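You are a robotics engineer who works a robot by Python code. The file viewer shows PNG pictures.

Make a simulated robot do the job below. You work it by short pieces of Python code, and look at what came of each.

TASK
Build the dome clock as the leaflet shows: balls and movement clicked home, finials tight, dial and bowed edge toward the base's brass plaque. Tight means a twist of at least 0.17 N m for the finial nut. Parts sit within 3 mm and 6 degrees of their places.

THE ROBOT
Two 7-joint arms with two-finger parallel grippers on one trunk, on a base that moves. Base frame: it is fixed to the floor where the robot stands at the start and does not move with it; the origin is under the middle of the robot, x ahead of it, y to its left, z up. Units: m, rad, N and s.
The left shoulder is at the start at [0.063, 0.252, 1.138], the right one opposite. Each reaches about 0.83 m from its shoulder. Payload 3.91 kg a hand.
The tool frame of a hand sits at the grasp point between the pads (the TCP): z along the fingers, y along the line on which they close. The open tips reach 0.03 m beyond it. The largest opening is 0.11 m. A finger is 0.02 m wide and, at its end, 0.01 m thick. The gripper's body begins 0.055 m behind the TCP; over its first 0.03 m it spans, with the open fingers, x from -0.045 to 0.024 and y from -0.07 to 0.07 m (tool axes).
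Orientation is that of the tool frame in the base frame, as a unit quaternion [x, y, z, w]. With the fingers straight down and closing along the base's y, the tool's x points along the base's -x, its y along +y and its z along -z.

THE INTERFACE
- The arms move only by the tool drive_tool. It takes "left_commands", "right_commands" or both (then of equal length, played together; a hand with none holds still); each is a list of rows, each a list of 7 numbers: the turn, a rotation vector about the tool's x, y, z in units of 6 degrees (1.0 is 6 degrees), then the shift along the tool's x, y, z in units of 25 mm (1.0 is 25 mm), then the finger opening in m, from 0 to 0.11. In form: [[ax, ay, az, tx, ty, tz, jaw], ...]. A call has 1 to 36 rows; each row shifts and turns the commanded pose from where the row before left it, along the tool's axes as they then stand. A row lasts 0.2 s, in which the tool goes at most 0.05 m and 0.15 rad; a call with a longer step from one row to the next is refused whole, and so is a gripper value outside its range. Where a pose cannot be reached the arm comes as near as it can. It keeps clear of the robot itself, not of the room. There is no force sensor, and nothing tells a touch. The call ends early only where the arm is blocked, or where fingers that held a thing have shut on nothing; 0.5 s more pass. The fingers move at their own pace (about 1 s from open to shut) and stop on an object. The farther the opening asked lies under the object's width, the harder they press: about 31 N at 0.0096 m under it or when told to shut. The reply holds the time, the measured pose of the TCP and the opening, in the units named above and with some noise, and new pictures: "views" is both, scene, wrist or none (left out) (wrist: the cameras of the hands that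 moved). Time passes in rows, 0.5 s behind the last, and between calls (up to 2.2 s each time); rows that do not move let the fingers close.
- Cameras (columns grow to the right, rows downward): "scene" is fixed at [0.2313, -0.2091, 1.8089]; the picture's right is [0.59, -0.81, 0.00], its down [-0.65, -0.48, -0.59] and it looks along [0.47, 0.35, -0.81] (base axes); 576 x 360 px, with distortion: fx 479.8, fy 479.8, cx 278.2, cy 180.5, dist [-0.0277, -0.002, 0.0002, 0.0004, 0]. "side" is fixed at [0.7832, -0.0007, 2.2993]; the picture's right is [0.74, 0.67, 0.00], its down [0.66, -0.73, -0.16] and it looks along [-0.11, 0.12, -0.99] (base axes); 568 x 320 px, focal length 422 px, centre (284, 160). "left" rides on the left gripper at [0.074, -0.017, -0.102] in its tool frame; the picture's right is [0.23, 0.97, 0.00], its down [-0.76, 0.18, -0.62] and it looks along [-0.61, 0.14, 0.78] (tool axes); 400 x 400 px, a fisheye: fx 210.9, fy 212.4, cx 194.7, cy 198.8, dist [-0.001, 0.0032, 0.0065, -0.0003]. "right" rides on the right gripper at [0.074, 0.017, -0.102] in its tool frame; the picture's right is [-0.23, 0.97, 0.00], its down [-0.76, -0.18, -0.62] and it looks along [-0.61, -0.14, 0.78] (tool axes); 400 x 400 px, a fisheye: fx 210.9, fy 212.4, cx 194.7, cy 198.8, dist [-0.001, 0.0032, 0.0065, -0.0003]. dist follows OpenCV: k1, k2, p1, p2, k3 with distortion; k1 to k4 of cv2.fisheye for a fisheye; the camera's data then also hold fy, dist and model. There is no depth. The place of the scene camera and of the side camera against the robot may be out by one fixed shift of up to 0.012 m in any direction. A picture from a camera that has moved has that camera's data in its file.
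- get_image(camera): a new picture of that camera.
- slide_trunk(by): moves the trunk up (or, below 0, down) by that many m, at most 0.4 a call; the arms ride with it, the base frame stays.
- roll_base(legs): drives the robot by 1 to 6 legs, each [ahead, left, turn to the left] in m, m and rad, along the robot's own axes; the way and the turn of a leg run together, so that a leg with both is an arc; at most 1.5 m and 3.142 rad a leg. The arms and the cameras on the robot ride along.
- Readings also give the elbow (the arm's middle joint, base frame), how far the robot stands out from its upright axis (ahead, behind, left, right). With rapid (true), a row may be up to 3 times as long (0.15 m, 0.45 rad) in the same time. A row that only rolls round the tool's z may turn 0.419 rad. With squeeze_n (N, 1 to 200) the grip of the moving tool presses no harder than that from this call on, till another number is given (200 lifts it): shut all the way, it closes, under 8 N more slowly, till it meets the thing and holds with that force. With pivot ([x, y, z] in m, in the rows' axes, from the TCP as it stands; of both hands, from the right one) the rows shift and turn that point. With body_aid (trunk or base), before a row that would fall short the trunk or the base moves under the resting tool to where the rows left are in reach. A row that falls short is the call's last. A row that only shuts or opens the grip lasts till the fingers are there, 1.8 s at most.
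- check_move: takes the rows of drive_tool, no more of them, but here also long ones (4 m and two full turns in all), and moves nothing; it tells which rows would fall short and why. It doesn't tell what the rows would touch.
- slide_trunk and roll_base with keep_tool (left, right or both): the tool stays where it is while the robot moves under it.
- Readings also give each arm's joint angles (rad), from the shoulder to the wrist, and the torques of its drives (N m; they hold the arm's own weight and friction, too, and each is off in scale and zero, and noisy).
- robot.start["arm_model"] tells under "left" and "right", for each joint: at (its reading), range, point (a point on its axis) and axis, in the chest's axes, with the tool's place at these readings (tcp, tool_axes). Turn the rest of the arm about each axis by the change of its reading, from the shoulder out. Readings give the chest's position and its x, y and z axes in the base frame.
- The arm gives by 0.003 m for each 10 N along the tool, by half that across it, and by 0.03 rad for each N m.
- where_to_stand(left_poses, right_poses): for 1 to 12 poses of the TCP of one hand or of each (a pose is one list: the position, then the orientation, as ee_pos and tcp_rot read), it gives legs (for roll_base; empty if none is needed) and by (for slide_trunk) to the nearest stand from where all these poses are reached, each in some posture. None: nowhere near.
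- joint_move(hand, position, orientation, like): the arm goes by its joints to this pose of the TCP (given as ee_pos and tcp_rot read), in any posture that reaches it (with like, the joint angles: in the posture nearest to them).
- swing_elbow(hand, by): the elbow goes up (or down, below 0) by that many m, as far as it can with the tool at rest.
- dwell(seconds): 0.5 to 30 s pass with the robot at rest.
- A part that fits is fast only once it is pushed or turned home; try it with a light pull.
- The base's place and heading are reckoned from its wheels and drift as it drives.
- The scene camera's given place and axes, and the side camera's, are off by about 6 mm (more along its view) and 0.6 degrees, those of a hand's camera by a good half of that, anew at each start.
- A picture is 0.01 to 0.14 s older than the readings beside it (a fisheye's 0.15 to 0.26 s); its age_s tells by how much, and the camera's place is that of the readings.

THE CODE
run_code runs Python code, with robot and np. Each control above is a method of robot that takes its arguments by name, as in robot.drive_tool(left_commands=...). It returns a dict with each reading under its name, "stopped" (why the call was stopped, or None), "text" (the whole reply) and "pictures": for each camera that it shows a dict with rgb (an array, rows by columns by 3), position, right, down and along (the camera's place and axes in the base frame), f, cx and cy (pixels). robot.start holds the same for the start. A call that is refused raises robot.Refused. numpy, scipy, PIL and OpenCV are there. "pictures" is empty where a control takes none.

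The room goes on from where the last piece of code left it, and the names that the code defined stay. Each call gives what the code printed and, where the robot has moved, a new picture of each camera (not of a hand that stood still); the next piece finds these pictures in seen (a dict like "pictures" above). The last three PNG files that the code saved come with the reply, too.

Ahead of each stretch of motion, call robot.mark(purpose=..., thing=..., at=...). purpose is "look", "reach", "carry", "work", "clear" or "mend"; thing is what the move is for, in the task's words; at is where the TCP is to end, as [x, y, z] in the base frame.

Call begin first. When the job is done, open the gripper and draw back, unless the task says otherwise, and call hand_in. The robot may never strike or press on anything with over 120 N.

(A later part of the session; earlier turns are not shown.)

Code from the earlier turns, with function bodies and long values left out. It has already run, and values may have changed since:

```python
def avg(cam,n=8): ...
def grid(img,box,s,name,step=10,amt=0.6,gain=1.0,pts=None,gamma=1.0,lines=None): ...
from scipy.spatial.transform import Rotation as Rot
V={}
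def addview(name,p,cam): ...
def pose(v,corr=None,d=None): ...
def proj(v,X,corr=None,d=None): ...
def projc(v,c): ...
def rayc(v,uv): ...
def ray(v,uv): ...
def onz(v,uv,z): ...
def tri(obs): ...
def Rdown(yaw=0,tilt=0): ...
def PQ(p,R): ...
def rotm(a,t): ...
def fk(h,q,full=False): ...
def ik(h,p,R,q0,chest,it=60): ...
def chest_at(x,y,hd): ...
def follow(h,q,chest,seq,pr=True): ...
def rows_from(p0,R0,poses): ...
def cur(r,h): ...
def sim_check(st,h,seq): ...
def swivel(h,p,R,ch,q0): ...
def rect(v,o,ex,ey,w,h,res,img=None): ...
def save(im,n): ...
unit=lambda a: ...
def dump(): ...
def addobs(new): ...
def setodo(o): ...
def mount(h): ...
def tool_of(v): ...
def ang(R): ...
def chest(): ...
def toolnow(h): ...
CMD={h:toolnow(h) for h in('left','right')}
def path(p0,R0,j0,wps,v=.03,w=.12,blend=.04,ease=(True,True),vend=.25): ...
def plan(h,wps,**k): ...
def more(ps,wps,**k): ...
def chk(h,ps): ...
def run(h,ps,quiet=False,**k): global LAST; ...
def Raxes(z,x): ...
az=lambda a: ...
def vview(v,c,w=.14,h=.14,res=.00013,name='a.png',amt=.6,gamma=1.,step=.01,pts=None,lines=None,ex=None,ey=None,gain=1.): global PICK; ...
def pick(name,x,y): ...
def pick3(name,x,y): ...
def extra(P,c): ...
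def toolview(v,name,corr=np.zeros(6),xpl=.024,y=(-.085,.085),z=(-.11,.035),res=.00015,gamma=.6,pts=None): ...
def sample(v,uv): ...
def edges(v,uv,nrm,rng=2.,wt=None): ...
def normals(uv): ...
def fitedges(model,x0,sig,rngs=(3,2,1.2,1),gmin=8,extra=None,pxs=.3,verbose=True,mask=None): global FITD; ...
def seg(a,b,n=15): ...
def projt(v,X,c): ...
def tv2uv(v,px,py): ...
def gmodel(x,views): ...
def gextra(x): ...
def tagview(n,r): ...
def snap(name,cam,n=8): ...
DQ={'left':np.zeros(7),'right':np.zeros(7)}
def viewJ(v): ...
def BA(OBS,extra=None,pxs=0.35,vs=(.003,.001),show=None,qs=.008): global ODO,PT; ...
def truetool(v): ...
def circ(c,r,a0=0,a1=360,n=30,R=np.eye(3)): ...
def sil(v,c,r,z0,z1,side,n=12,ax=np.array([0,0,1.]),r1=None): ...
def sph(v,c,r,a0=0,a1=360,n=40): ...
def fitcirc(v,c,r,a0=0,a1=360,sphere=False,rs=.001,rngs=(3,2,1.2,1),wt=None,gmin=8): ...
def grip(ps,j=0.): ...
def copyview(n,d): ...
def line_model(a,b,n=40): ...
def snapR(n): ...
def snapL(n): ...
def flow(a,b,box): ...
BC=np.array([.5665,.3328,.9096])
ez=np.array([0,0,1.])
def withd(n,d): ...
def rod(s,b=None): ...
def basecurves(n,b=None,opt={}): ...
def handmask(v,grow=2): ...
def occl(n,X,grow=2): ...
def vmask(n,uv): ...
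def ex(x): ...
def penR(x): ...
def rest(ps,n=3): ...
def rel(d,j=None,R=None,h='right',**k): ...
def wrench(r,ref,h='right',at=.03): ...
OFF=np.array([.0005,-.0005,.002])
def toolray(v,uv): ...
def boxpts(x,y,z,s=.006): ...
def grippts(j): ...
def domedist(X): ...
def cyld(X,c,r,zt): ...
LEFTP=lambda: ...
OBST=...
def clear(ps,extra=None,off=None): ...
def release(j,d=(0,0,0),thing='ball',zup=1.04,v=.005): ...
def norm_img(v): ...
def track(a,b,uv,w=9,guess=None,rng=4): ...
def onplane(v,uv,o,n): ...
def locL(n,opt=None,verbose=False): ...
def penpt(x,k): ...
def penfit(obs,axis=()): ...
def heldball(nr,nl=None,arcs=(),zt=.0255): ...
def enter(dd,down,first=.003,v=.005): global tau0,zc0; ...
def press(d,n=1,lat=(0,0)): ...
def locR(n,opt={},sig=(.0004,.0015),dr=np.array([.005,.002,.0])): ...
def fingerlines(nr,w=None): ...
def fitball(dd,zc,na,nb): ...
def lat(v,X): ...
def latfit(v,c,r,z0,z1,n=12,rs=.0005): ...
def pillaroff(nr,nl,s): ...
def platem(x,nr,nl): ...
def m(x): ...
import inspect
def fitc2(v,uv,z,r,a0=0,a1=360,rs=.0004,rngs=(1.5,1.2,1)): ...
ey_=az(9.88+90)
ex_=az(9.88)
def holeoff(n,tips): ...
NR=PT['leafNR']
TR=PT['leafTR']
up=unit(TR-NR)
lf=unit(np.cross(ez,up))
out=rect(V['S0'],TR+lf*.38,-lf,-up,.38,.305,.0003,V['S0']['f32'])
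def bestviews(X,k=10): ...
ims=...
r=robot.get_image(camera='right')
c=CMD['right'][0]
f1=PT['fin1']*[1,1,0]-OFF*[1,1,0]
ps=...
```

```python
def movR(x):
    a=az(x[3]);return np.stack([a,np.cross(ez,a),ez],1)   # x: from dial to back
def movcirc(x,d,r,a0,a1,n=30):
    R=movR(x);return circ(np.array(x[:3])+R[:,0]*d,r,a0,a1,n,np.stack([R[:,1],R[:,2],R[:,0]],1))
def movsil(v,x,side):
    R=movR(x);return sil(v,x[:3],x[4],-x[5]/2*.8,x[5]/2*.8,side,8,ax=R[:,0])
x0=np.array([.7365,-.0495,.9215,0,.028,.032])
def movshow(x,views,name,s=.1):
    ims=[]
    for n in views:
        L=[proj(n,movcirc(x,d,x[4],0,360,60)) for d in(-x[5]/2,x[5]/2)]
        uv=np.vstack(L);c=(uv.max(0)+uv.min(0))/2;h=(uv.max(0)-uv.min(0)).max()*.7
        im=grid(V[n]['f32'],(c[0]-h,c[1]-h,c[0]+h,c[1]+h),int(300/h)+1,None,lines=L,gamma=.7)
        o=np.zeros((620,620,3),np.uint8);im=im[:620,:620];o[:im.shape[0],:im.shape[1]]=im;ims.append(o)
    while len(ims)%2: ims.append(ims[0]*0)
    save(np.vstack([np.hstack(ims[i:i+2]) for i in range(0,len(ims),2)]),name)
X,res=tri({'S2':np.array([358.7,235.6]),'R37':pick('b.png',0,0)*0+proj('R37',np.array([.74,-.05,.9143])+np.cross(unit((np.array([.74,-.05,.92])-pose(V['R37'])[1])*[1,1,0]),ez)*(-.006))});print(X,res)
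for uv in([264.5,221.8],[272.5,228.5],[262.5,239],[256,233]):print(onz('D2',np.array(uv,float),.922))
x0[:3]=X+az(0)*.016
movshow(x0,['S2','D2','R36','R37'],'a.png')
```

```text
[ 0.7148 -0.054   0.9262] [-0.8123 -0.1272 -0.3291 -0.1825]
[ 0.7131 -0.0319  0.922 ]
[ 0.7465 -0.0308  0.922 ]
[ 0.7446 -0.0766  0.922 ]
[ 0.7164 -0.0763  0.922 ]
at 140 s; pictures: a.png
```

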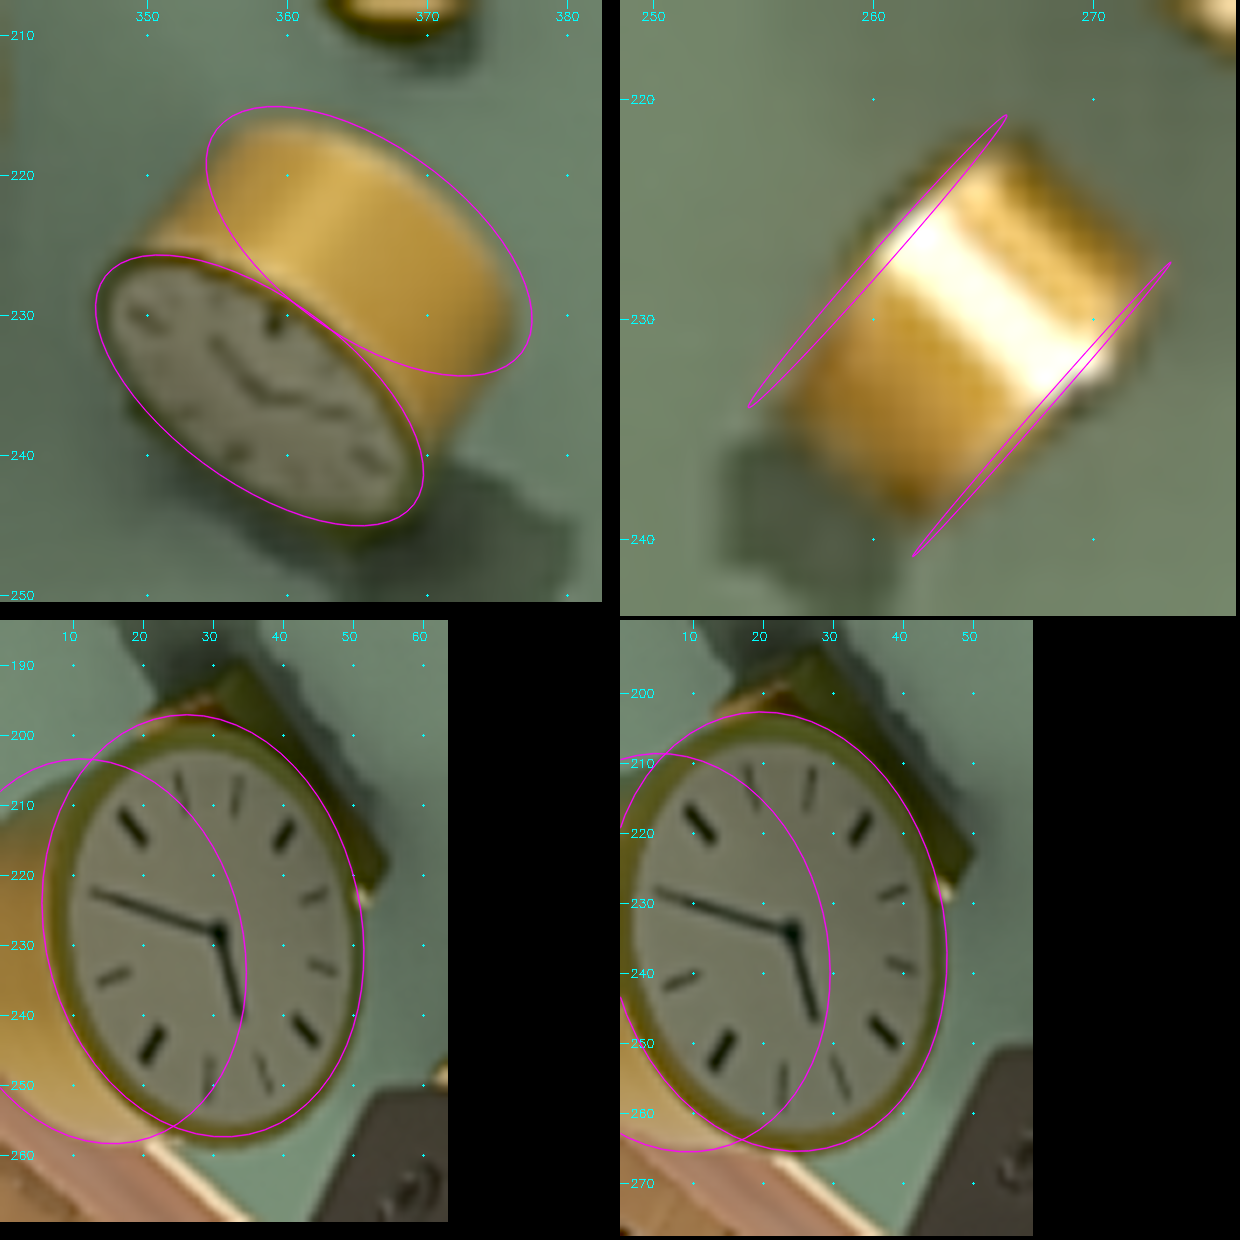

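```python
MOV=x0.copy()
def movdist(X,x=None):
    x=MOV if x is None else x;Y=(X-x[:3])@movR(x);rr=np.hypot(Y[:,1],np.maximum(Y[:,2],0))-x[4]
    return np.hypot(np.maximum(rr,0),np.maximum(abs(Y[:,0])-x[5]/2,0))
OBST['mov']=movdist
OBST['plate']=lambda X:np.linalg.norm(np.maximum(abs((X-[BC[0],BC[1],.983]+ex_*.01)@np.stack([ex_,ey_,ez],1))-[.0258,.061,.0024],0),axis=1)
c=CMD['right'][0];f1=PT['fin1']*[1,1,0]-OFF*[1,1,0]
ps=path(c,CMD['right'][1],.066,[(c+ez*.03,Rdown(-79),None),(np.array([.60,.27,1.135]),Rdown(-25),.055),(f1+[0,0,1.15],Rdown(80),.045),(f1+[0,0,1.0],Rdown(135),None),(f1+[0,0,.936],None,None)],v=.045,w=.148,blend=[.015,.06,.07,0],vend=.3)
ps=rest(ps,1)
print(len(ps),clear(ps),[clear([p])['dome'] for p in ps])
print(chk('right',ps[:36]))
```

```text
31 {'dome': 24, 'rodL': 43, 'rodR': 35, 'stem': 26, 'left': 56, 'mov': 32, 'leaf': 115, 'pilL': 36, 'pilR': 33, 'plate': 16} [187, 190, 190, 191, 183, 170, 157, 144, 126, 106, 86, 69, 46, 31, 31, 33, 34, 39, 55, 72, 72, 69, 64, 58, 56, 57, 46, 31, 24, 24, 24]
(31, 'every row is in reach')
at 140 s; pictures: scene, side
```

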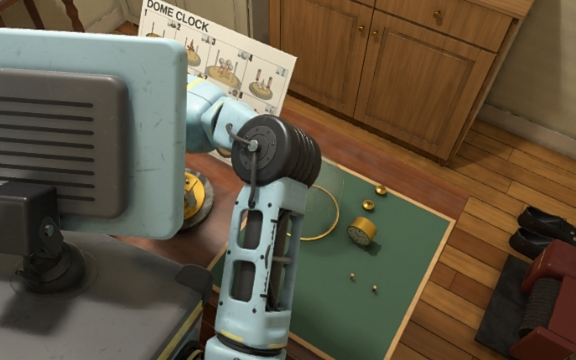

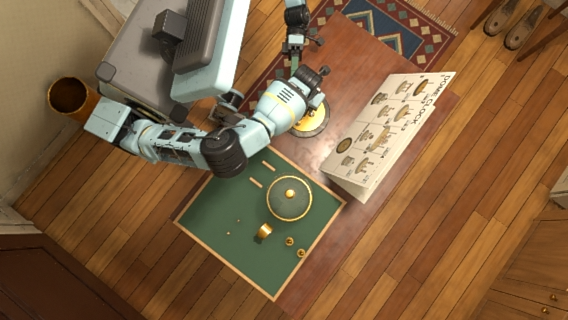

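```python
release(.066,thing='plate',zup=1.06)
robot.mark(purpose="reach",thing="finial",at=list(f1+[0,0,.92]))
r=run('right',rest(ps,1))
snapR('R45');snapL('L45');locL('L45');snap('S3','scene');snap('D3','side')
grid(V['R45']['f32'],(0,0,400,300),3,'a.png',step=50,lines=[proj('R45',circ(PT[f],.0126)) for f in('fin1','fin2')])
vview('L45',BC*[1,1,0]+[0,0,.96],.16,.13,.00016,'b.png',step=.01,gamma=.8)
```

```text
right t 146.8 stop None tcp [ 0.8115 -0.0249  0.9355] err mm [ 0.   0.2 -0.5] rot err [ 1.1  2.2 -1.5] read-cam [-1.5  1.4  0.3] jaw 0.0453
   q [2.094, 0.77, -1.707, 1.346, 1.635, -1.489, -1.527] tau [18.19, 1.01, 7.99, 0.62, 0.02, 0.15, 0.11] elbow [0.5803, -0.2268, 1.1509] chest [0.1952, 0.1461, 1.1471]
L45 dev [-0.5 -0.4 -0.5  0.3 -0.2  0. ] n 9 rms 0.71
at 147 s; pictures: scene, right, side, a.png, b.png
```

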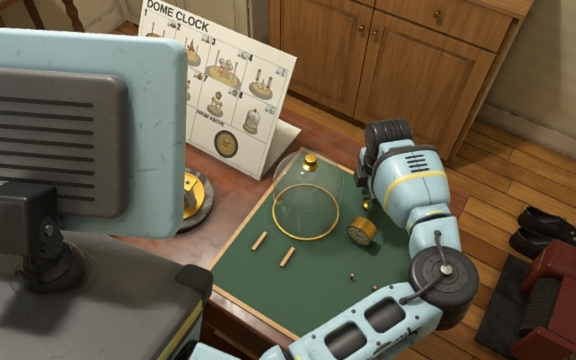

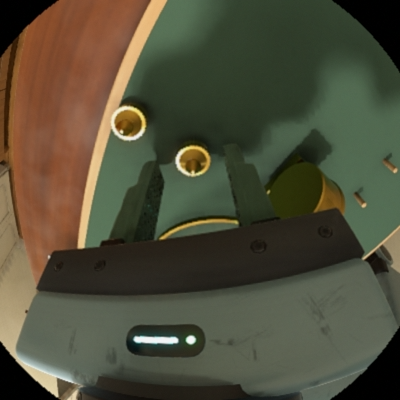

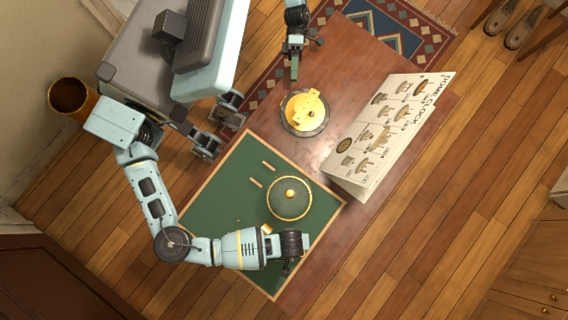

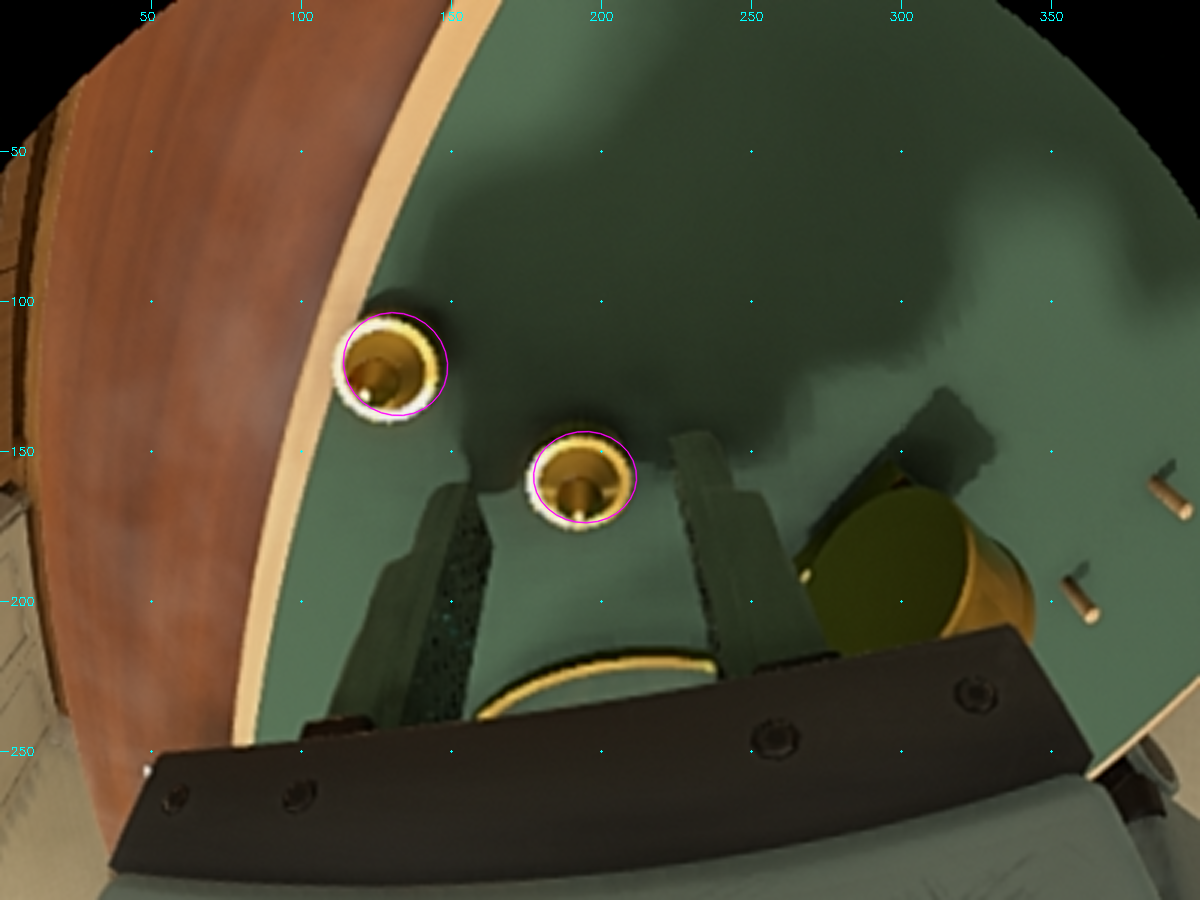

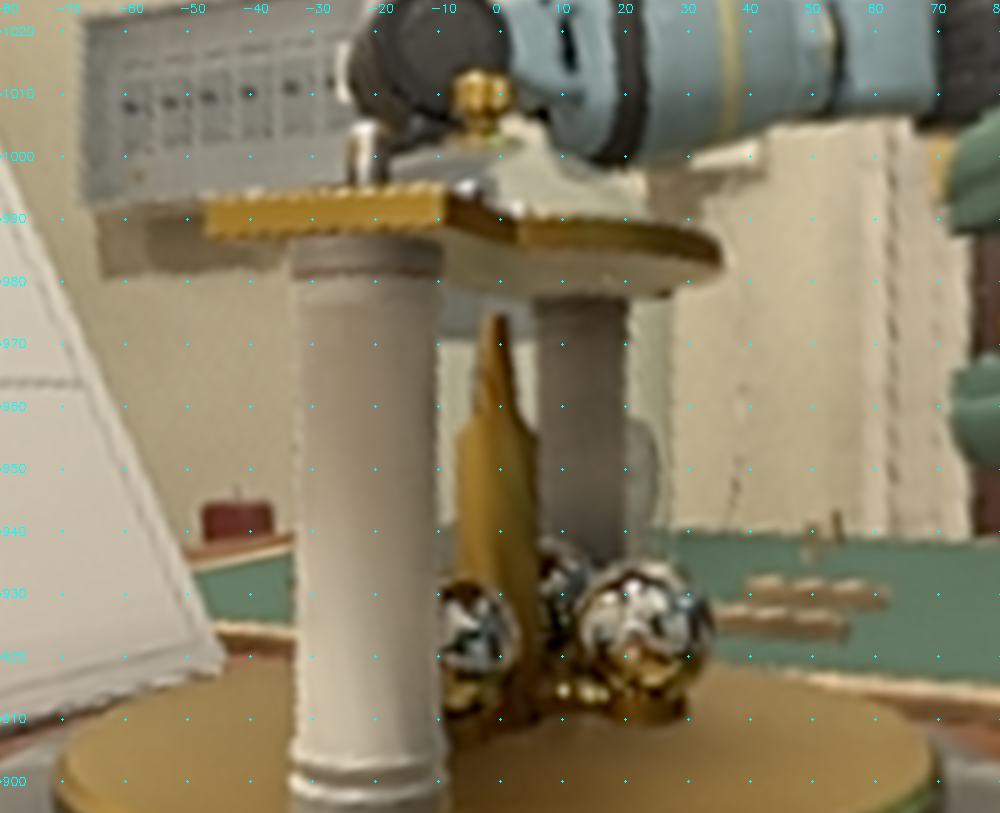

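```python
n='R45';p,R=truetool(n);print(p,ang(R))
U={}
for f,uv in(('fin1',(192.8,160)),('fin2',(128,122.5))):
    c,r,u_=fitc2(n,uv,.8986,.0129,rngs=(1.5,1.2,1));U[f]=u_;print(f,c,r,(c-p)@R)
for z in(.8976,.8986,.8996,.9006): print(z,np.linalg.norm(onz(n,U['fin1'],z)-onz(n,U['fin2'],z)),np.linalg.norm(PT['fin1']-PT['fin2']),(onz(n,U['fin1'],z)-p)@R)
for m in('R2','R3','R4'):
    print(m,[fitc2(m,proj(m,PT[f]),.8986,.0127)[:2] for f in('fin1','fin2')])
c1=onz(n,U['fin1'],.8986);c2=onz(n,U['fin2'],.8986)
L=[circ(c1,.0127),circ(c1-ez*.012,.0127),circ(c2,.0127),circ(c2-ez*.012,.0127)]+fingerlines(n)
grid(V[n]['f32'],(100,85,250,195),8,'a.png',gamma=.55,lines=[proj(n,l) for l in L])
grid(V[n]['f32'],(100,85,250,195),8,'b.png',gamma=.5)
L=[seg(PT['trayFL'],PT['trayFR'],40),circ([.7194,.0799,.8866],.076,0,360,90)]+[seg(PT[k]*[1,1,0]+ez*.8866,PT[k]*[1,1,0]+ez*.9046,3) for k in('pil1','pil2')]+[movcirc(MOV,d,MOV[4],0,360) for d in(-.016,.016)]
grid(V[n]['f32'],(0,0,400,300),3,'c.png',step=50,gamma=.6,lines=[proj(n,l) for l in L])
```

```text
[ 0.8127 -0.0244  0.9382] (np.float64(135.13), array([ 0.0047,  0.0029, -1.    ]))
fin1 [ 0.8124 -0.0234  0.8986] 0.01279451152355524 [-0.001  -0.0003  0.0396]
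fin2 [ 0.8668 -0.0256  0.8986] 0.012855416841193736 [ 0.0391 -0.037   0.0398]
0.8976 0.05476550799948768 0.05320761902966358 [-0.0015 -0.0004  0.0406]
0.8986 0.05436951313087277 0.05320761902966358 [-0.001  -0.0003  0.0396]
0.8996 0.05397351826225798 0.05320761902966358 [-0.0005 -0.0002  0.0386]
0.9006 0.053577523393643293 0.05320761902966358 [ 0.0001 -0.      0.0376]
R2 [(array([ 0.8119, -0.0254,  0.8986]), np.float64(0.012801203923102593)), (array([ 0.8655, -0.0279,  0.8986]), np.float64(0.012646092244690382))]
R3 [(array([ 0.812 , -0.0256,  0.8986]), np.float64(0.012641668217133868)), (array([ 0.8654, -0.0281,  0.8986]), np.float64(0.01253411771618526))]
R4 [(array([ 0.8119, -0.0243,  0.8986]), np.float64(0.012730040104691366)), (array([ 0.8658, -0.0269,  0.8986]), np.float64(0.012563425566970904))]
at 147 s; pictures: a.png, b.png, c.png
```

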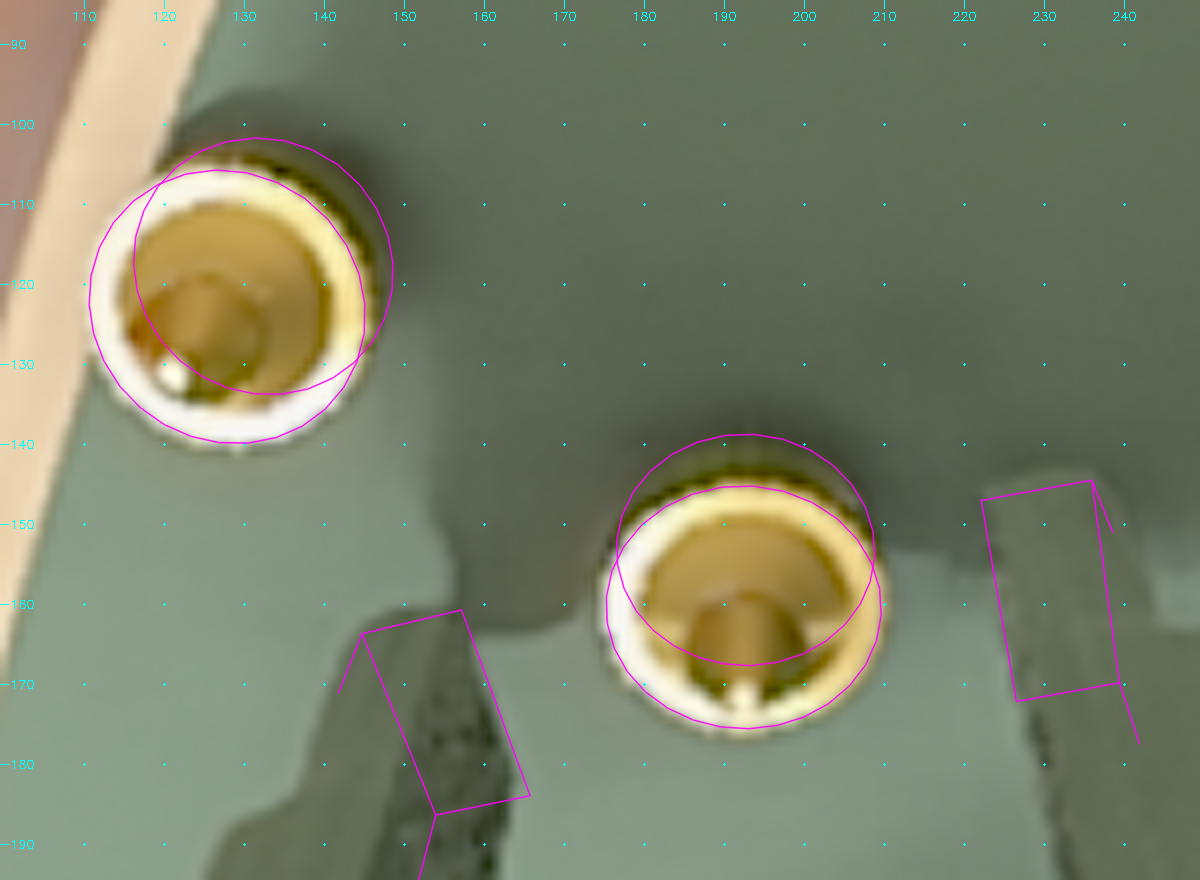

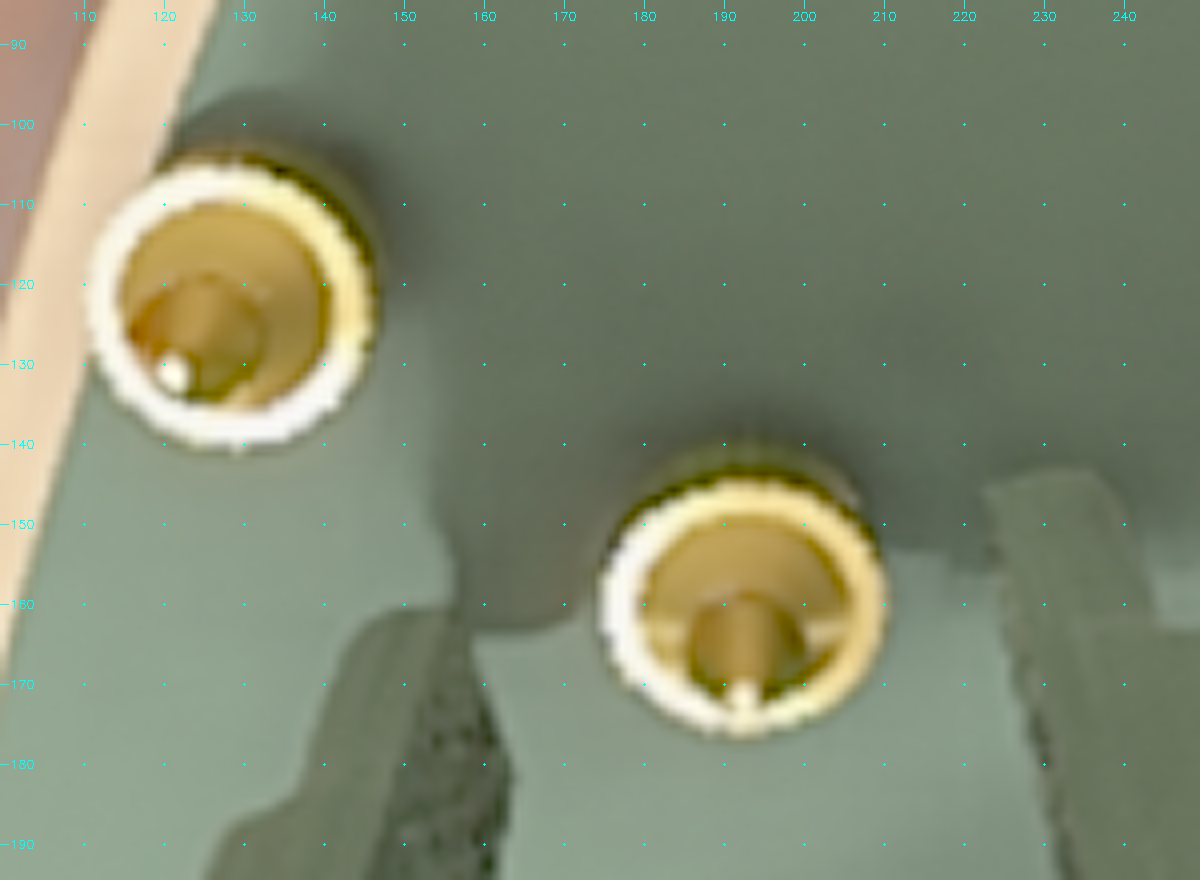

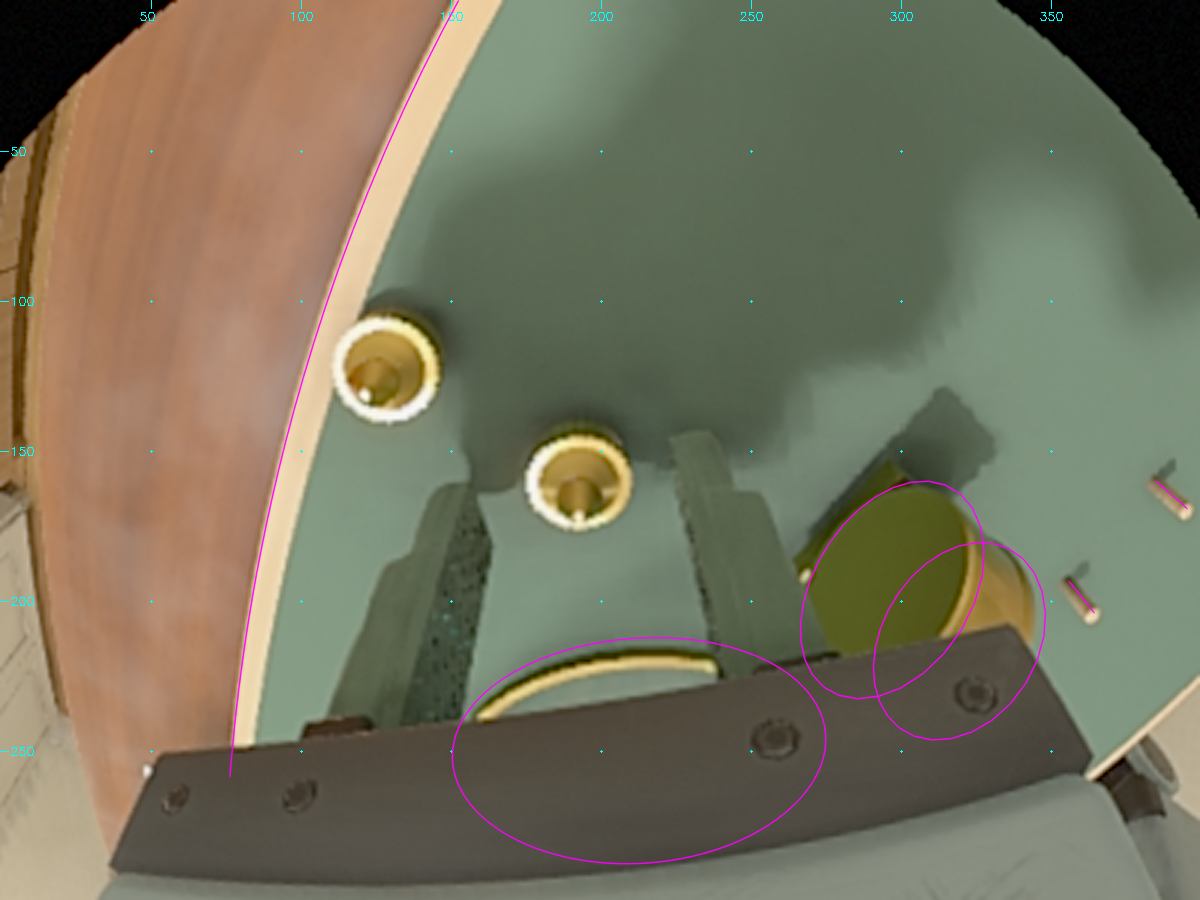

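```python
R=CMD['right'][1];d=R@np.array([-.0003,.0005,.0152])
robot.mark(purpose="reach",thing="finial",at=list(CMD['right'][0]+d))
r=run('right',grip(rel(d,j=.036,v=.008)))
snapR('R46')
n='R46';p,R=truetool(n)
grid(V[n]['f32'],(100,85,250,205),8,'a.png',gamma=.6)
c=CMD['right'][0];tR=rod(-1)*[1,1,0]-OFF
for yw in(245,255,265):
    ps=plan('right',[(c+ez*.06,None,None),(c*[1,1,0]+ez*1.16,Rdown(150),None),(tR+ez*1.15,Rdown(yw-25),None),(tR+ez*1.06,Rdown(yw),None),(tR+ez*1.04,None,None)],v=.045,w=.148,blend=[0,.07,.07,0],vend=.3)
    print(yw,chk('right',ps),clear(ps,circ([0,0,.034],.013)))
```

```text
right t 148.3 stop None tcp [ 0.8087 -0.0251  0.9207] err mm [-2.2  0.  -0.1] rot err [ 1.8  3.1 -2.5] read-cam [1.1 1.6 0.8] jaw 0.0241
   q [2.068, 0.771, -1.709, 1.349, 1.621, -1.464, -1.522] tau [17.59, 0.56, 7.38, 0.99, 0.08, 0.15, 0.1] elbow [0.5817, -0.2296, 1.1442] chest [0.1953, 0.1461, 1.1471]
245 (20, 'every row is in reach') {'dome': 23, 'rodL': 71, 'rodR': 10, 'stem': 32, 'left': 108, 'mov': 40, 'leaf': 107, 'pilL': 64, 'pilR': 23, 'plate': 21}
255 (21, 'every row is in reach') {'dome': 23, 'rodL': 73, 'rodR': 10, 'stem': 32, 'left': 108, 'mov': 40, 'leaf': 115, 'pilL': 68, 'pilR': 23, 'plate': 21}
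265 (22, 'every row is in reach') {'dome': 23, 'rodL': 76, 'rodR': 10, 'stem': 32, 'left': 109, 'mov': 40, 'leaf': 108, 'pilL': 70, 'pilR': 23, 'plate': 21}
at 148 s; pictures: scene, right, side, a.png
```

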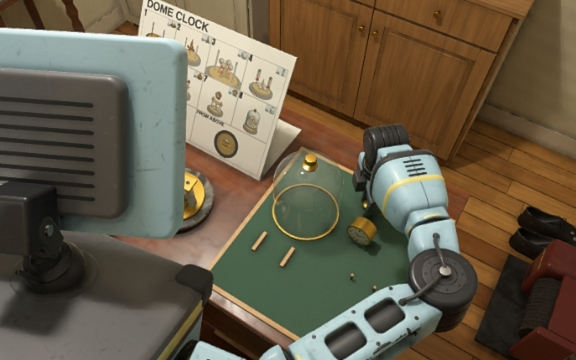

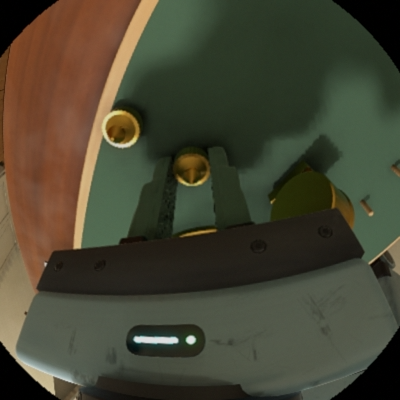

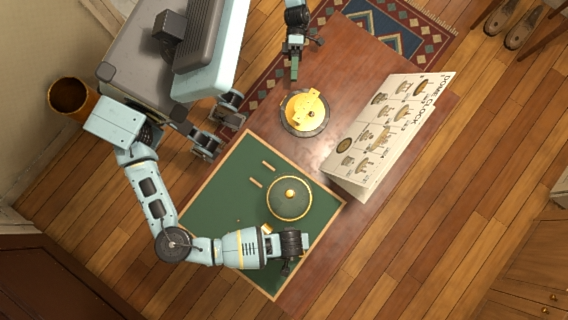

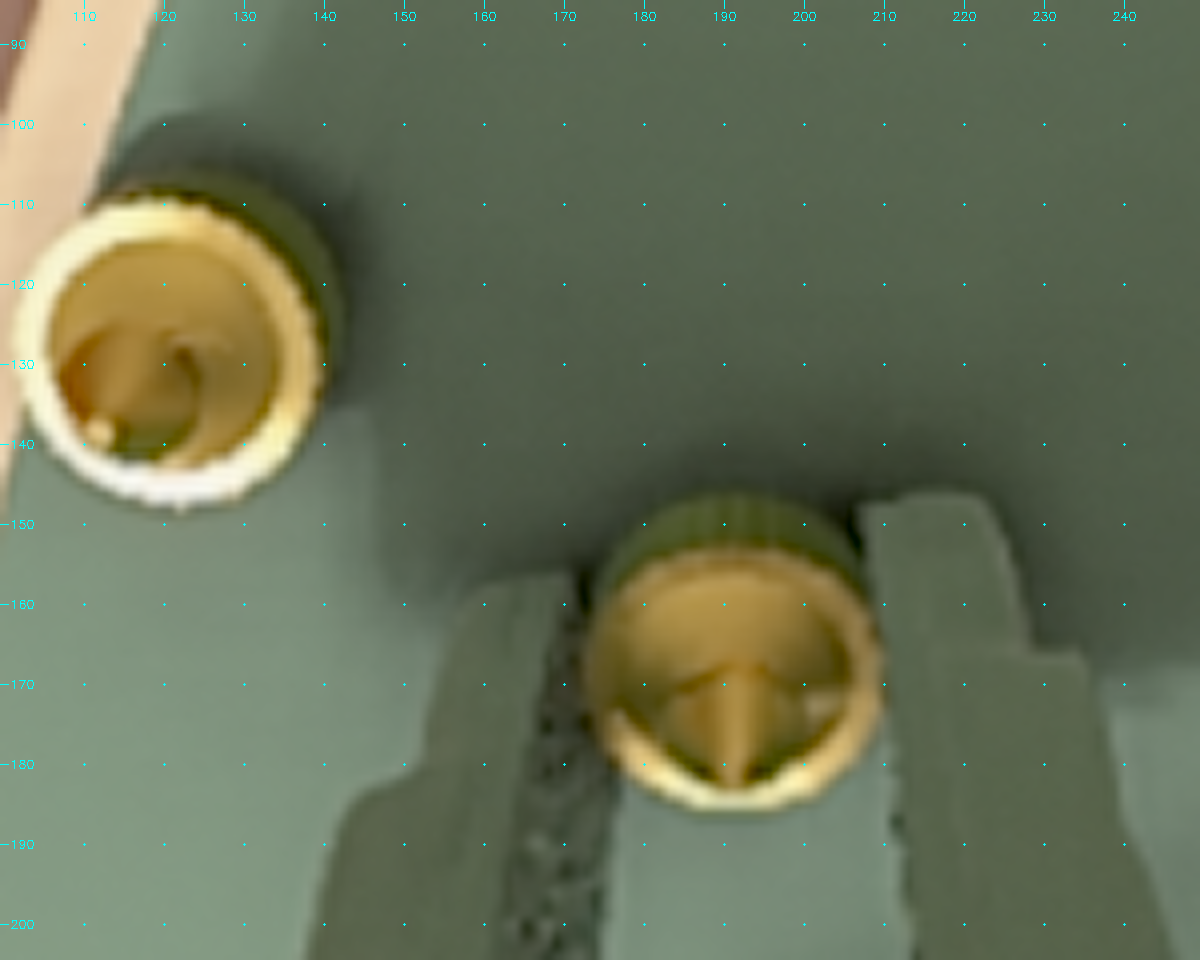

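```python
yw=260
ps=plan('right',[(c+ez*.06,None,None),(c*[1,1,0]+ez*1.16,Rdown(150),None),(tR+ez*1.15,Rdown(yw-25),None),(tR+ez*1.06,Rdown(yw),None),(tR+ez*1.039,None,None)],v=.045,w=.148,blend=[0,.07,.07,0],vend=.3)
robot.mark(purpose="carry",thing="finial",at=list(tR+ez*1.028))
r=run('right',rest(ps,2))
snapR('R47');snapL('L47');locL('L47')
grid(V['R47']['f32'],(50,0,350,260),4,'a.png',step=20,gamma=.8)
vview('L47',rod(-1)*[1,1,0]+[0,0,1.],.1,.08,.0001,'b.png',step=.01,gamma=.7)
```

```text
right t 153.0 stop None tcp [0.5729 0.2858 1.0391] err mm [-1.3 -0.4  2.1] rot err [1.  0.8 0.5] read-cam [ 1.4  1.4 -0.6] jaw 0.0241
   q [2.231, 0.124, -1.529, 1.597, 1.768, -1.63, -2.798] tau [16.29, 3.27, 7.84, 0.11, -0.1, 0.3, 0.22] elbow [0.5985, -0.0212, 1.2054] chest [0.196, 0.1478, 1.1479]
L47 dev [-0.4 -0.1 -0.7  0.1 -0.2 -0.1] n 9 rms 0.14
at 153 s; pictures: scene, right, side, a.png, b.png
```

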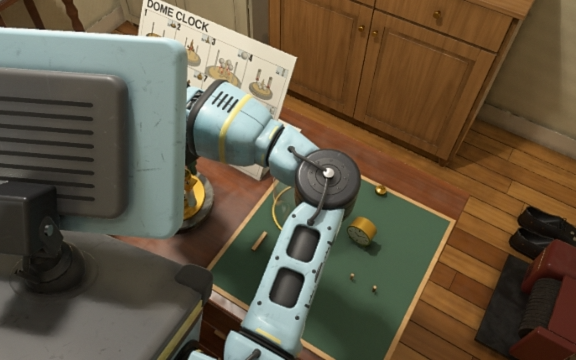

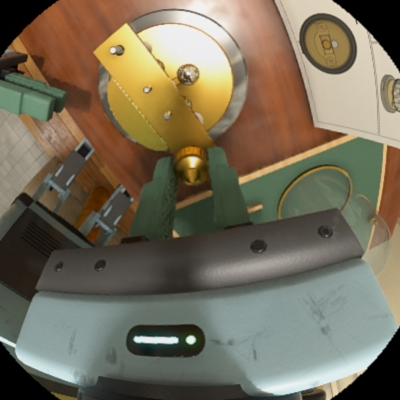

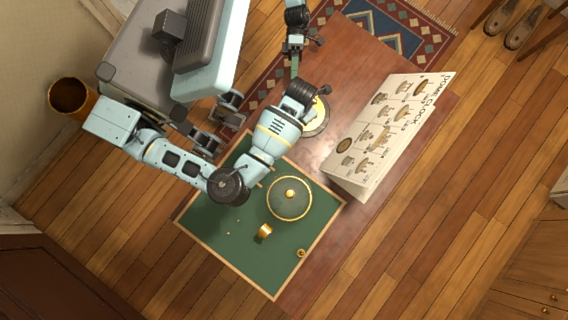

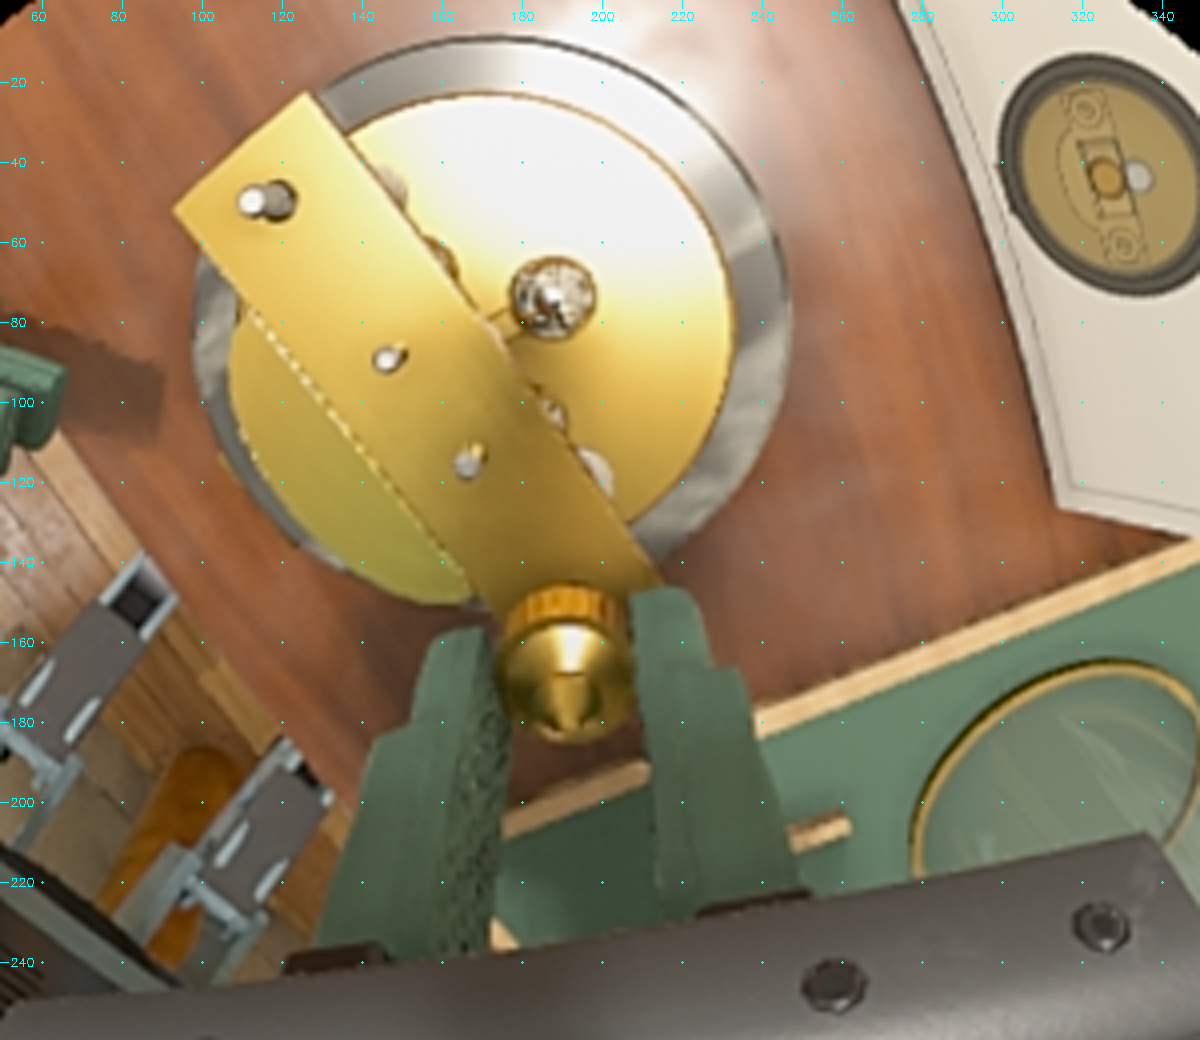

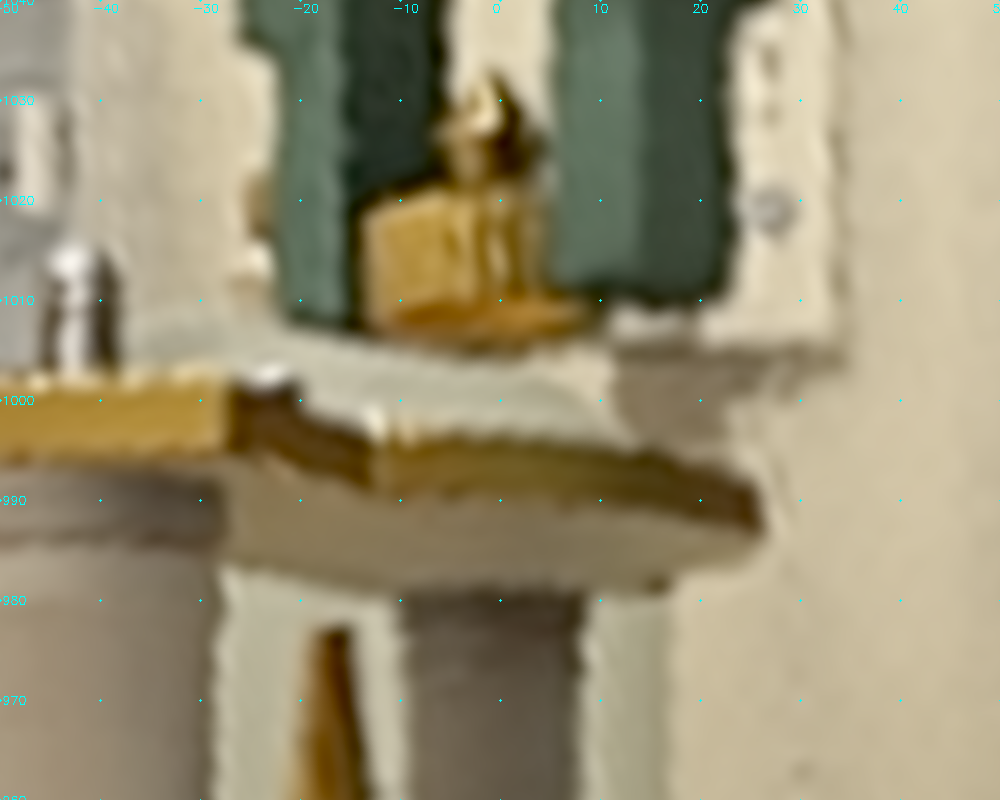

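```python
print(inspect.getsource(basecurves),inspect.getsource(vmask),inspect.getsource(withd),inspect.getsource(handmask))
PL=np.array([0,0,0.,.0158,.061,.9853,.9915,.012])  # dx,dy (plate axes), dyaw(rad), hw, hl, ztop, zpin, pin spacing
def PW(P,pl=None):
    pl=PL if pl is None else pl;Rz=Rot.from_euler('z',np.radians(9.88)+pl[2]).as_matrix();return (np.asarray(P,float)+[pl[0],pl[1],0])@Rz.T+[BC[0],BC[1],0]
def plhull(): return PW([[a,b,z] for a in(-.0158,.0158) for b in(-.061,.061) for z in(.9806,.9853)]),PW([[-.0158-.02*np.cos(t),.036*np.sin(t),z] for t in np.linspace(-1.57,1.57,15) for z in(.9806,.9853)])
def fincyl(c): return np.vstack([circ(c,.013),circ(c+ez*.012,.013),circ(c+ez*.02,.006),[c+ez*.027]])
def locP(n,tips=(1,),occ=(),free=True,show=None,pins=True,sigp=None):
    v=V[n];v['mask']=handmask(v)
    for X in occ: occl(n,X)
    m1=v['mask'].copy()
    for X in plhull(): occl(n,X)
    for s in(1,-1): occl(n,np.vstack([circ(rod(s)*[1,1,0]+ez*z,.0105) for z in(.9096,.98)]))
    m2=v['mask'].copy()
    d0=viewJ(v)@DQ['right']+np.r_[.005,.002,0,-.001,.001,.0005]
    def model(x):
        w=withd(n,x[:6]);pl=x[6:14];hw,hl,zt,zp,ps_=pl[3:8];C=[]
        for P in(seg([hw,-.058,zt],[hw,.058,zt],50),seg([-hw,-.058,zt],[-hw,-.04,zt],8),seg([-hw,.04,zt],[-hw,.058,zt],8),seg([-.013,hl,zt],[.013,hl,zt],12),seg([-.013,-hl,zt],[.013,-hl,zt],12)): C.append((w,proj(w,PW(P,pl))))
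        if pins:
            for s in(1,-1): C.append((w,proj(w,PW(circ([0,s*ps_,zp],x[14],0,340,14),pl))))
        for s in tips: C.append((w,proj(w,circ(rod(s)*[1,1,0]+ez*.9965,x[15],0,345,24))))
        model.k=len(C)
        return C+basecurves(w,None,dict(rods=(),tips=()))
    cnt=[0]
    def mask(w,uv):
        i=cnt[0]%NC;cnt[0]+=1;m=m1 if i<model.k else m2
        q=np.round(uv).astype(int);ok=(q>2).all(1)&(q<397).all(1)&(np.linalg.norm(uv-[195,199],axis=1)<228);q=np.clip(q,0,399);return ok*(m[q[:,1],q[:,0]]==0)
    x0=np.r_[d0,PL,.002,.0021];NC=len(model(x0))
    sp=sigp if sigp is not None else([.0004,.0004,.005,.0002,.0002,.0002,.0005,.0001] if free else [.0001,.0001,.001,.0001,.0001,.0001,.0001,.00005])
    x,sd=fitedges(model,x0,[.0004]*3+[.0015]*3+list(sp)+[.0004]*2,mask=mask,rngs=(3,2,1.5,1.2),pxs=.6,extra=lambda x:np.tile((x[:3]-d0[:3])/.006,40))
    v['d']=x[:6];p,R=truetool(n);print(n,'dev',((x[:6]-d0)*1000).round(1),'true tcp',p,ang(R),'true-cmd',((p-CMD['right'][0])*1000).round(1),'true-cam',((p-tool_of(n)[0])*1000).round(1));print('   plate',(x[6:]*1000).round(2))
    if show: grid(v['f32'],show,1150//max(show[2]-show[0],show[3]-show[1]),'a.png',step=20,gamma=.8,lines=[c[1] for c in model(x)])
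    return x[6:14]
p,R=truetool('R47')
pl=locP('R47',occ=[fincyl(p+R@[0,0,.034])],show=(80,0,260,190))
```

```text
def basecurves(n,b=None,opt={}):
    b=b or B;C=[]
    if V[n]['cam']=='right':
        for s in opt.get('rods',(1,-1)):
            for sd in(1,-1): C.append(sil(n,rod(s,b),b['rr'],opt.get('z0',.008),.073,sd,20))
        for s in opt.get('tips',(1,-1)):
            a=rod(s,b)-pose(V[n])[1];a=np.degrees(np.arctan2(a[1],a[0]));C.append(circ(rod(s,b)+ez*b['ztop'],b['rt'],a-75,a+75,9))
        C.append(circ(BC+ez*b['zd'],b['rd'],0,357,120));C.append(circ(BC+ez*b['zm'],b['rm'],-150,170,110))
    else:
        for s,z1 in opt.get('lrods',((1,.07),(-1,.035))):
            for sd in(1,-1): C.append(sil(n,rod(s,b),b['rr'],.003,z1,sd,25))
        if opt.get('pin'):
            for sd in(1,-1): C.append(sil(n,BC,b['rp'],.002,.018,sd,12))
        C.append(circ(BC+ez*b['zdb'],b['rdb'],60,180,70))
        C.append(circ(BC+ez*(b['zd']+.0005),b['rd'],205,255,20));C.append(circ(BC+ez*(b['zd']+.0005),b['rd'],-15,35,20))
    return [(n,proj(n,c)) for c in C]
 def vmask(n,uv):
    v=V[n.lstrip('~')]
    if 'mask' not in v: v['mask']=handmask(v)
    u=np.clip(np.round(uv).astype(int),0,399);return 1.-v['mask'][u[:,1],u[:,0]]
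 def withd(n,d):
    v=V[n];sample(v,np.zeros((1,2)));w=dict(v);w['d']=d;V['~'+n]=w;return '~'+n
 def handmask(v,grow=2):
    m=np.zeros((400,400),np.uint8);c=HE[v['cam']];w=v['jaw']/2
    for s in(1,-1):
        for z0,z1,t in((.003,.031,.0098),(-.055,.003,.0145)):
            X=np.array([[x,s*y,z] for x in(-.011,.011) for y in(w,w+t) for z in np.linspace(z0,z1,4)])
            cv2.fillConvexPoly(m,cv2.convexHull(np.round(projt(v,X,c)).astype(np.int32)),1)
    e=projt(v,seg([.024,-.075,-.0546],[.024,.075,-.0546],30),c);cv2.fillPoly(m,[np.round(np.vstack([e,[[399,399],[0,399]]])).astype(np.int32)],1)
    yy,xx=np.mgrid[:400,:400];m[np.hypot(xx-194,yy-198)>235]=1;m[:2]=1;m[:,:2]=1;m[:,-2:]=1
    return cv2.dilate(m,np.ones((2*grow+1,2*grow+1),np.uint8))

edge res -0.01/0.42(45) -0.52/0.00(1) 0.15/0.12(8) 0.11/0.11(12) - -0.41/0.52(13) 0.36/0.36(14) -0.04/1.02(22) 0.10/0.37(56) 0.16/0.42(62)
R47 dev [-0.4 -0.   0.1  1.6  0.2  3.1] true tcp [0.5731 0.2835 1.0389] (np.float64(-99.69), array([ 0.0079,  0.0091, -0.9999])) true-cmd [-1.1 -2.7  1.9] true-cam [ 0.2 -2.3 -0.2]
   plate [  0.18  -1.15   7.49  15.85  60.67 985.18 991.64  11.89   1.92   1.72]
at 153 s; pictures: a.png
```

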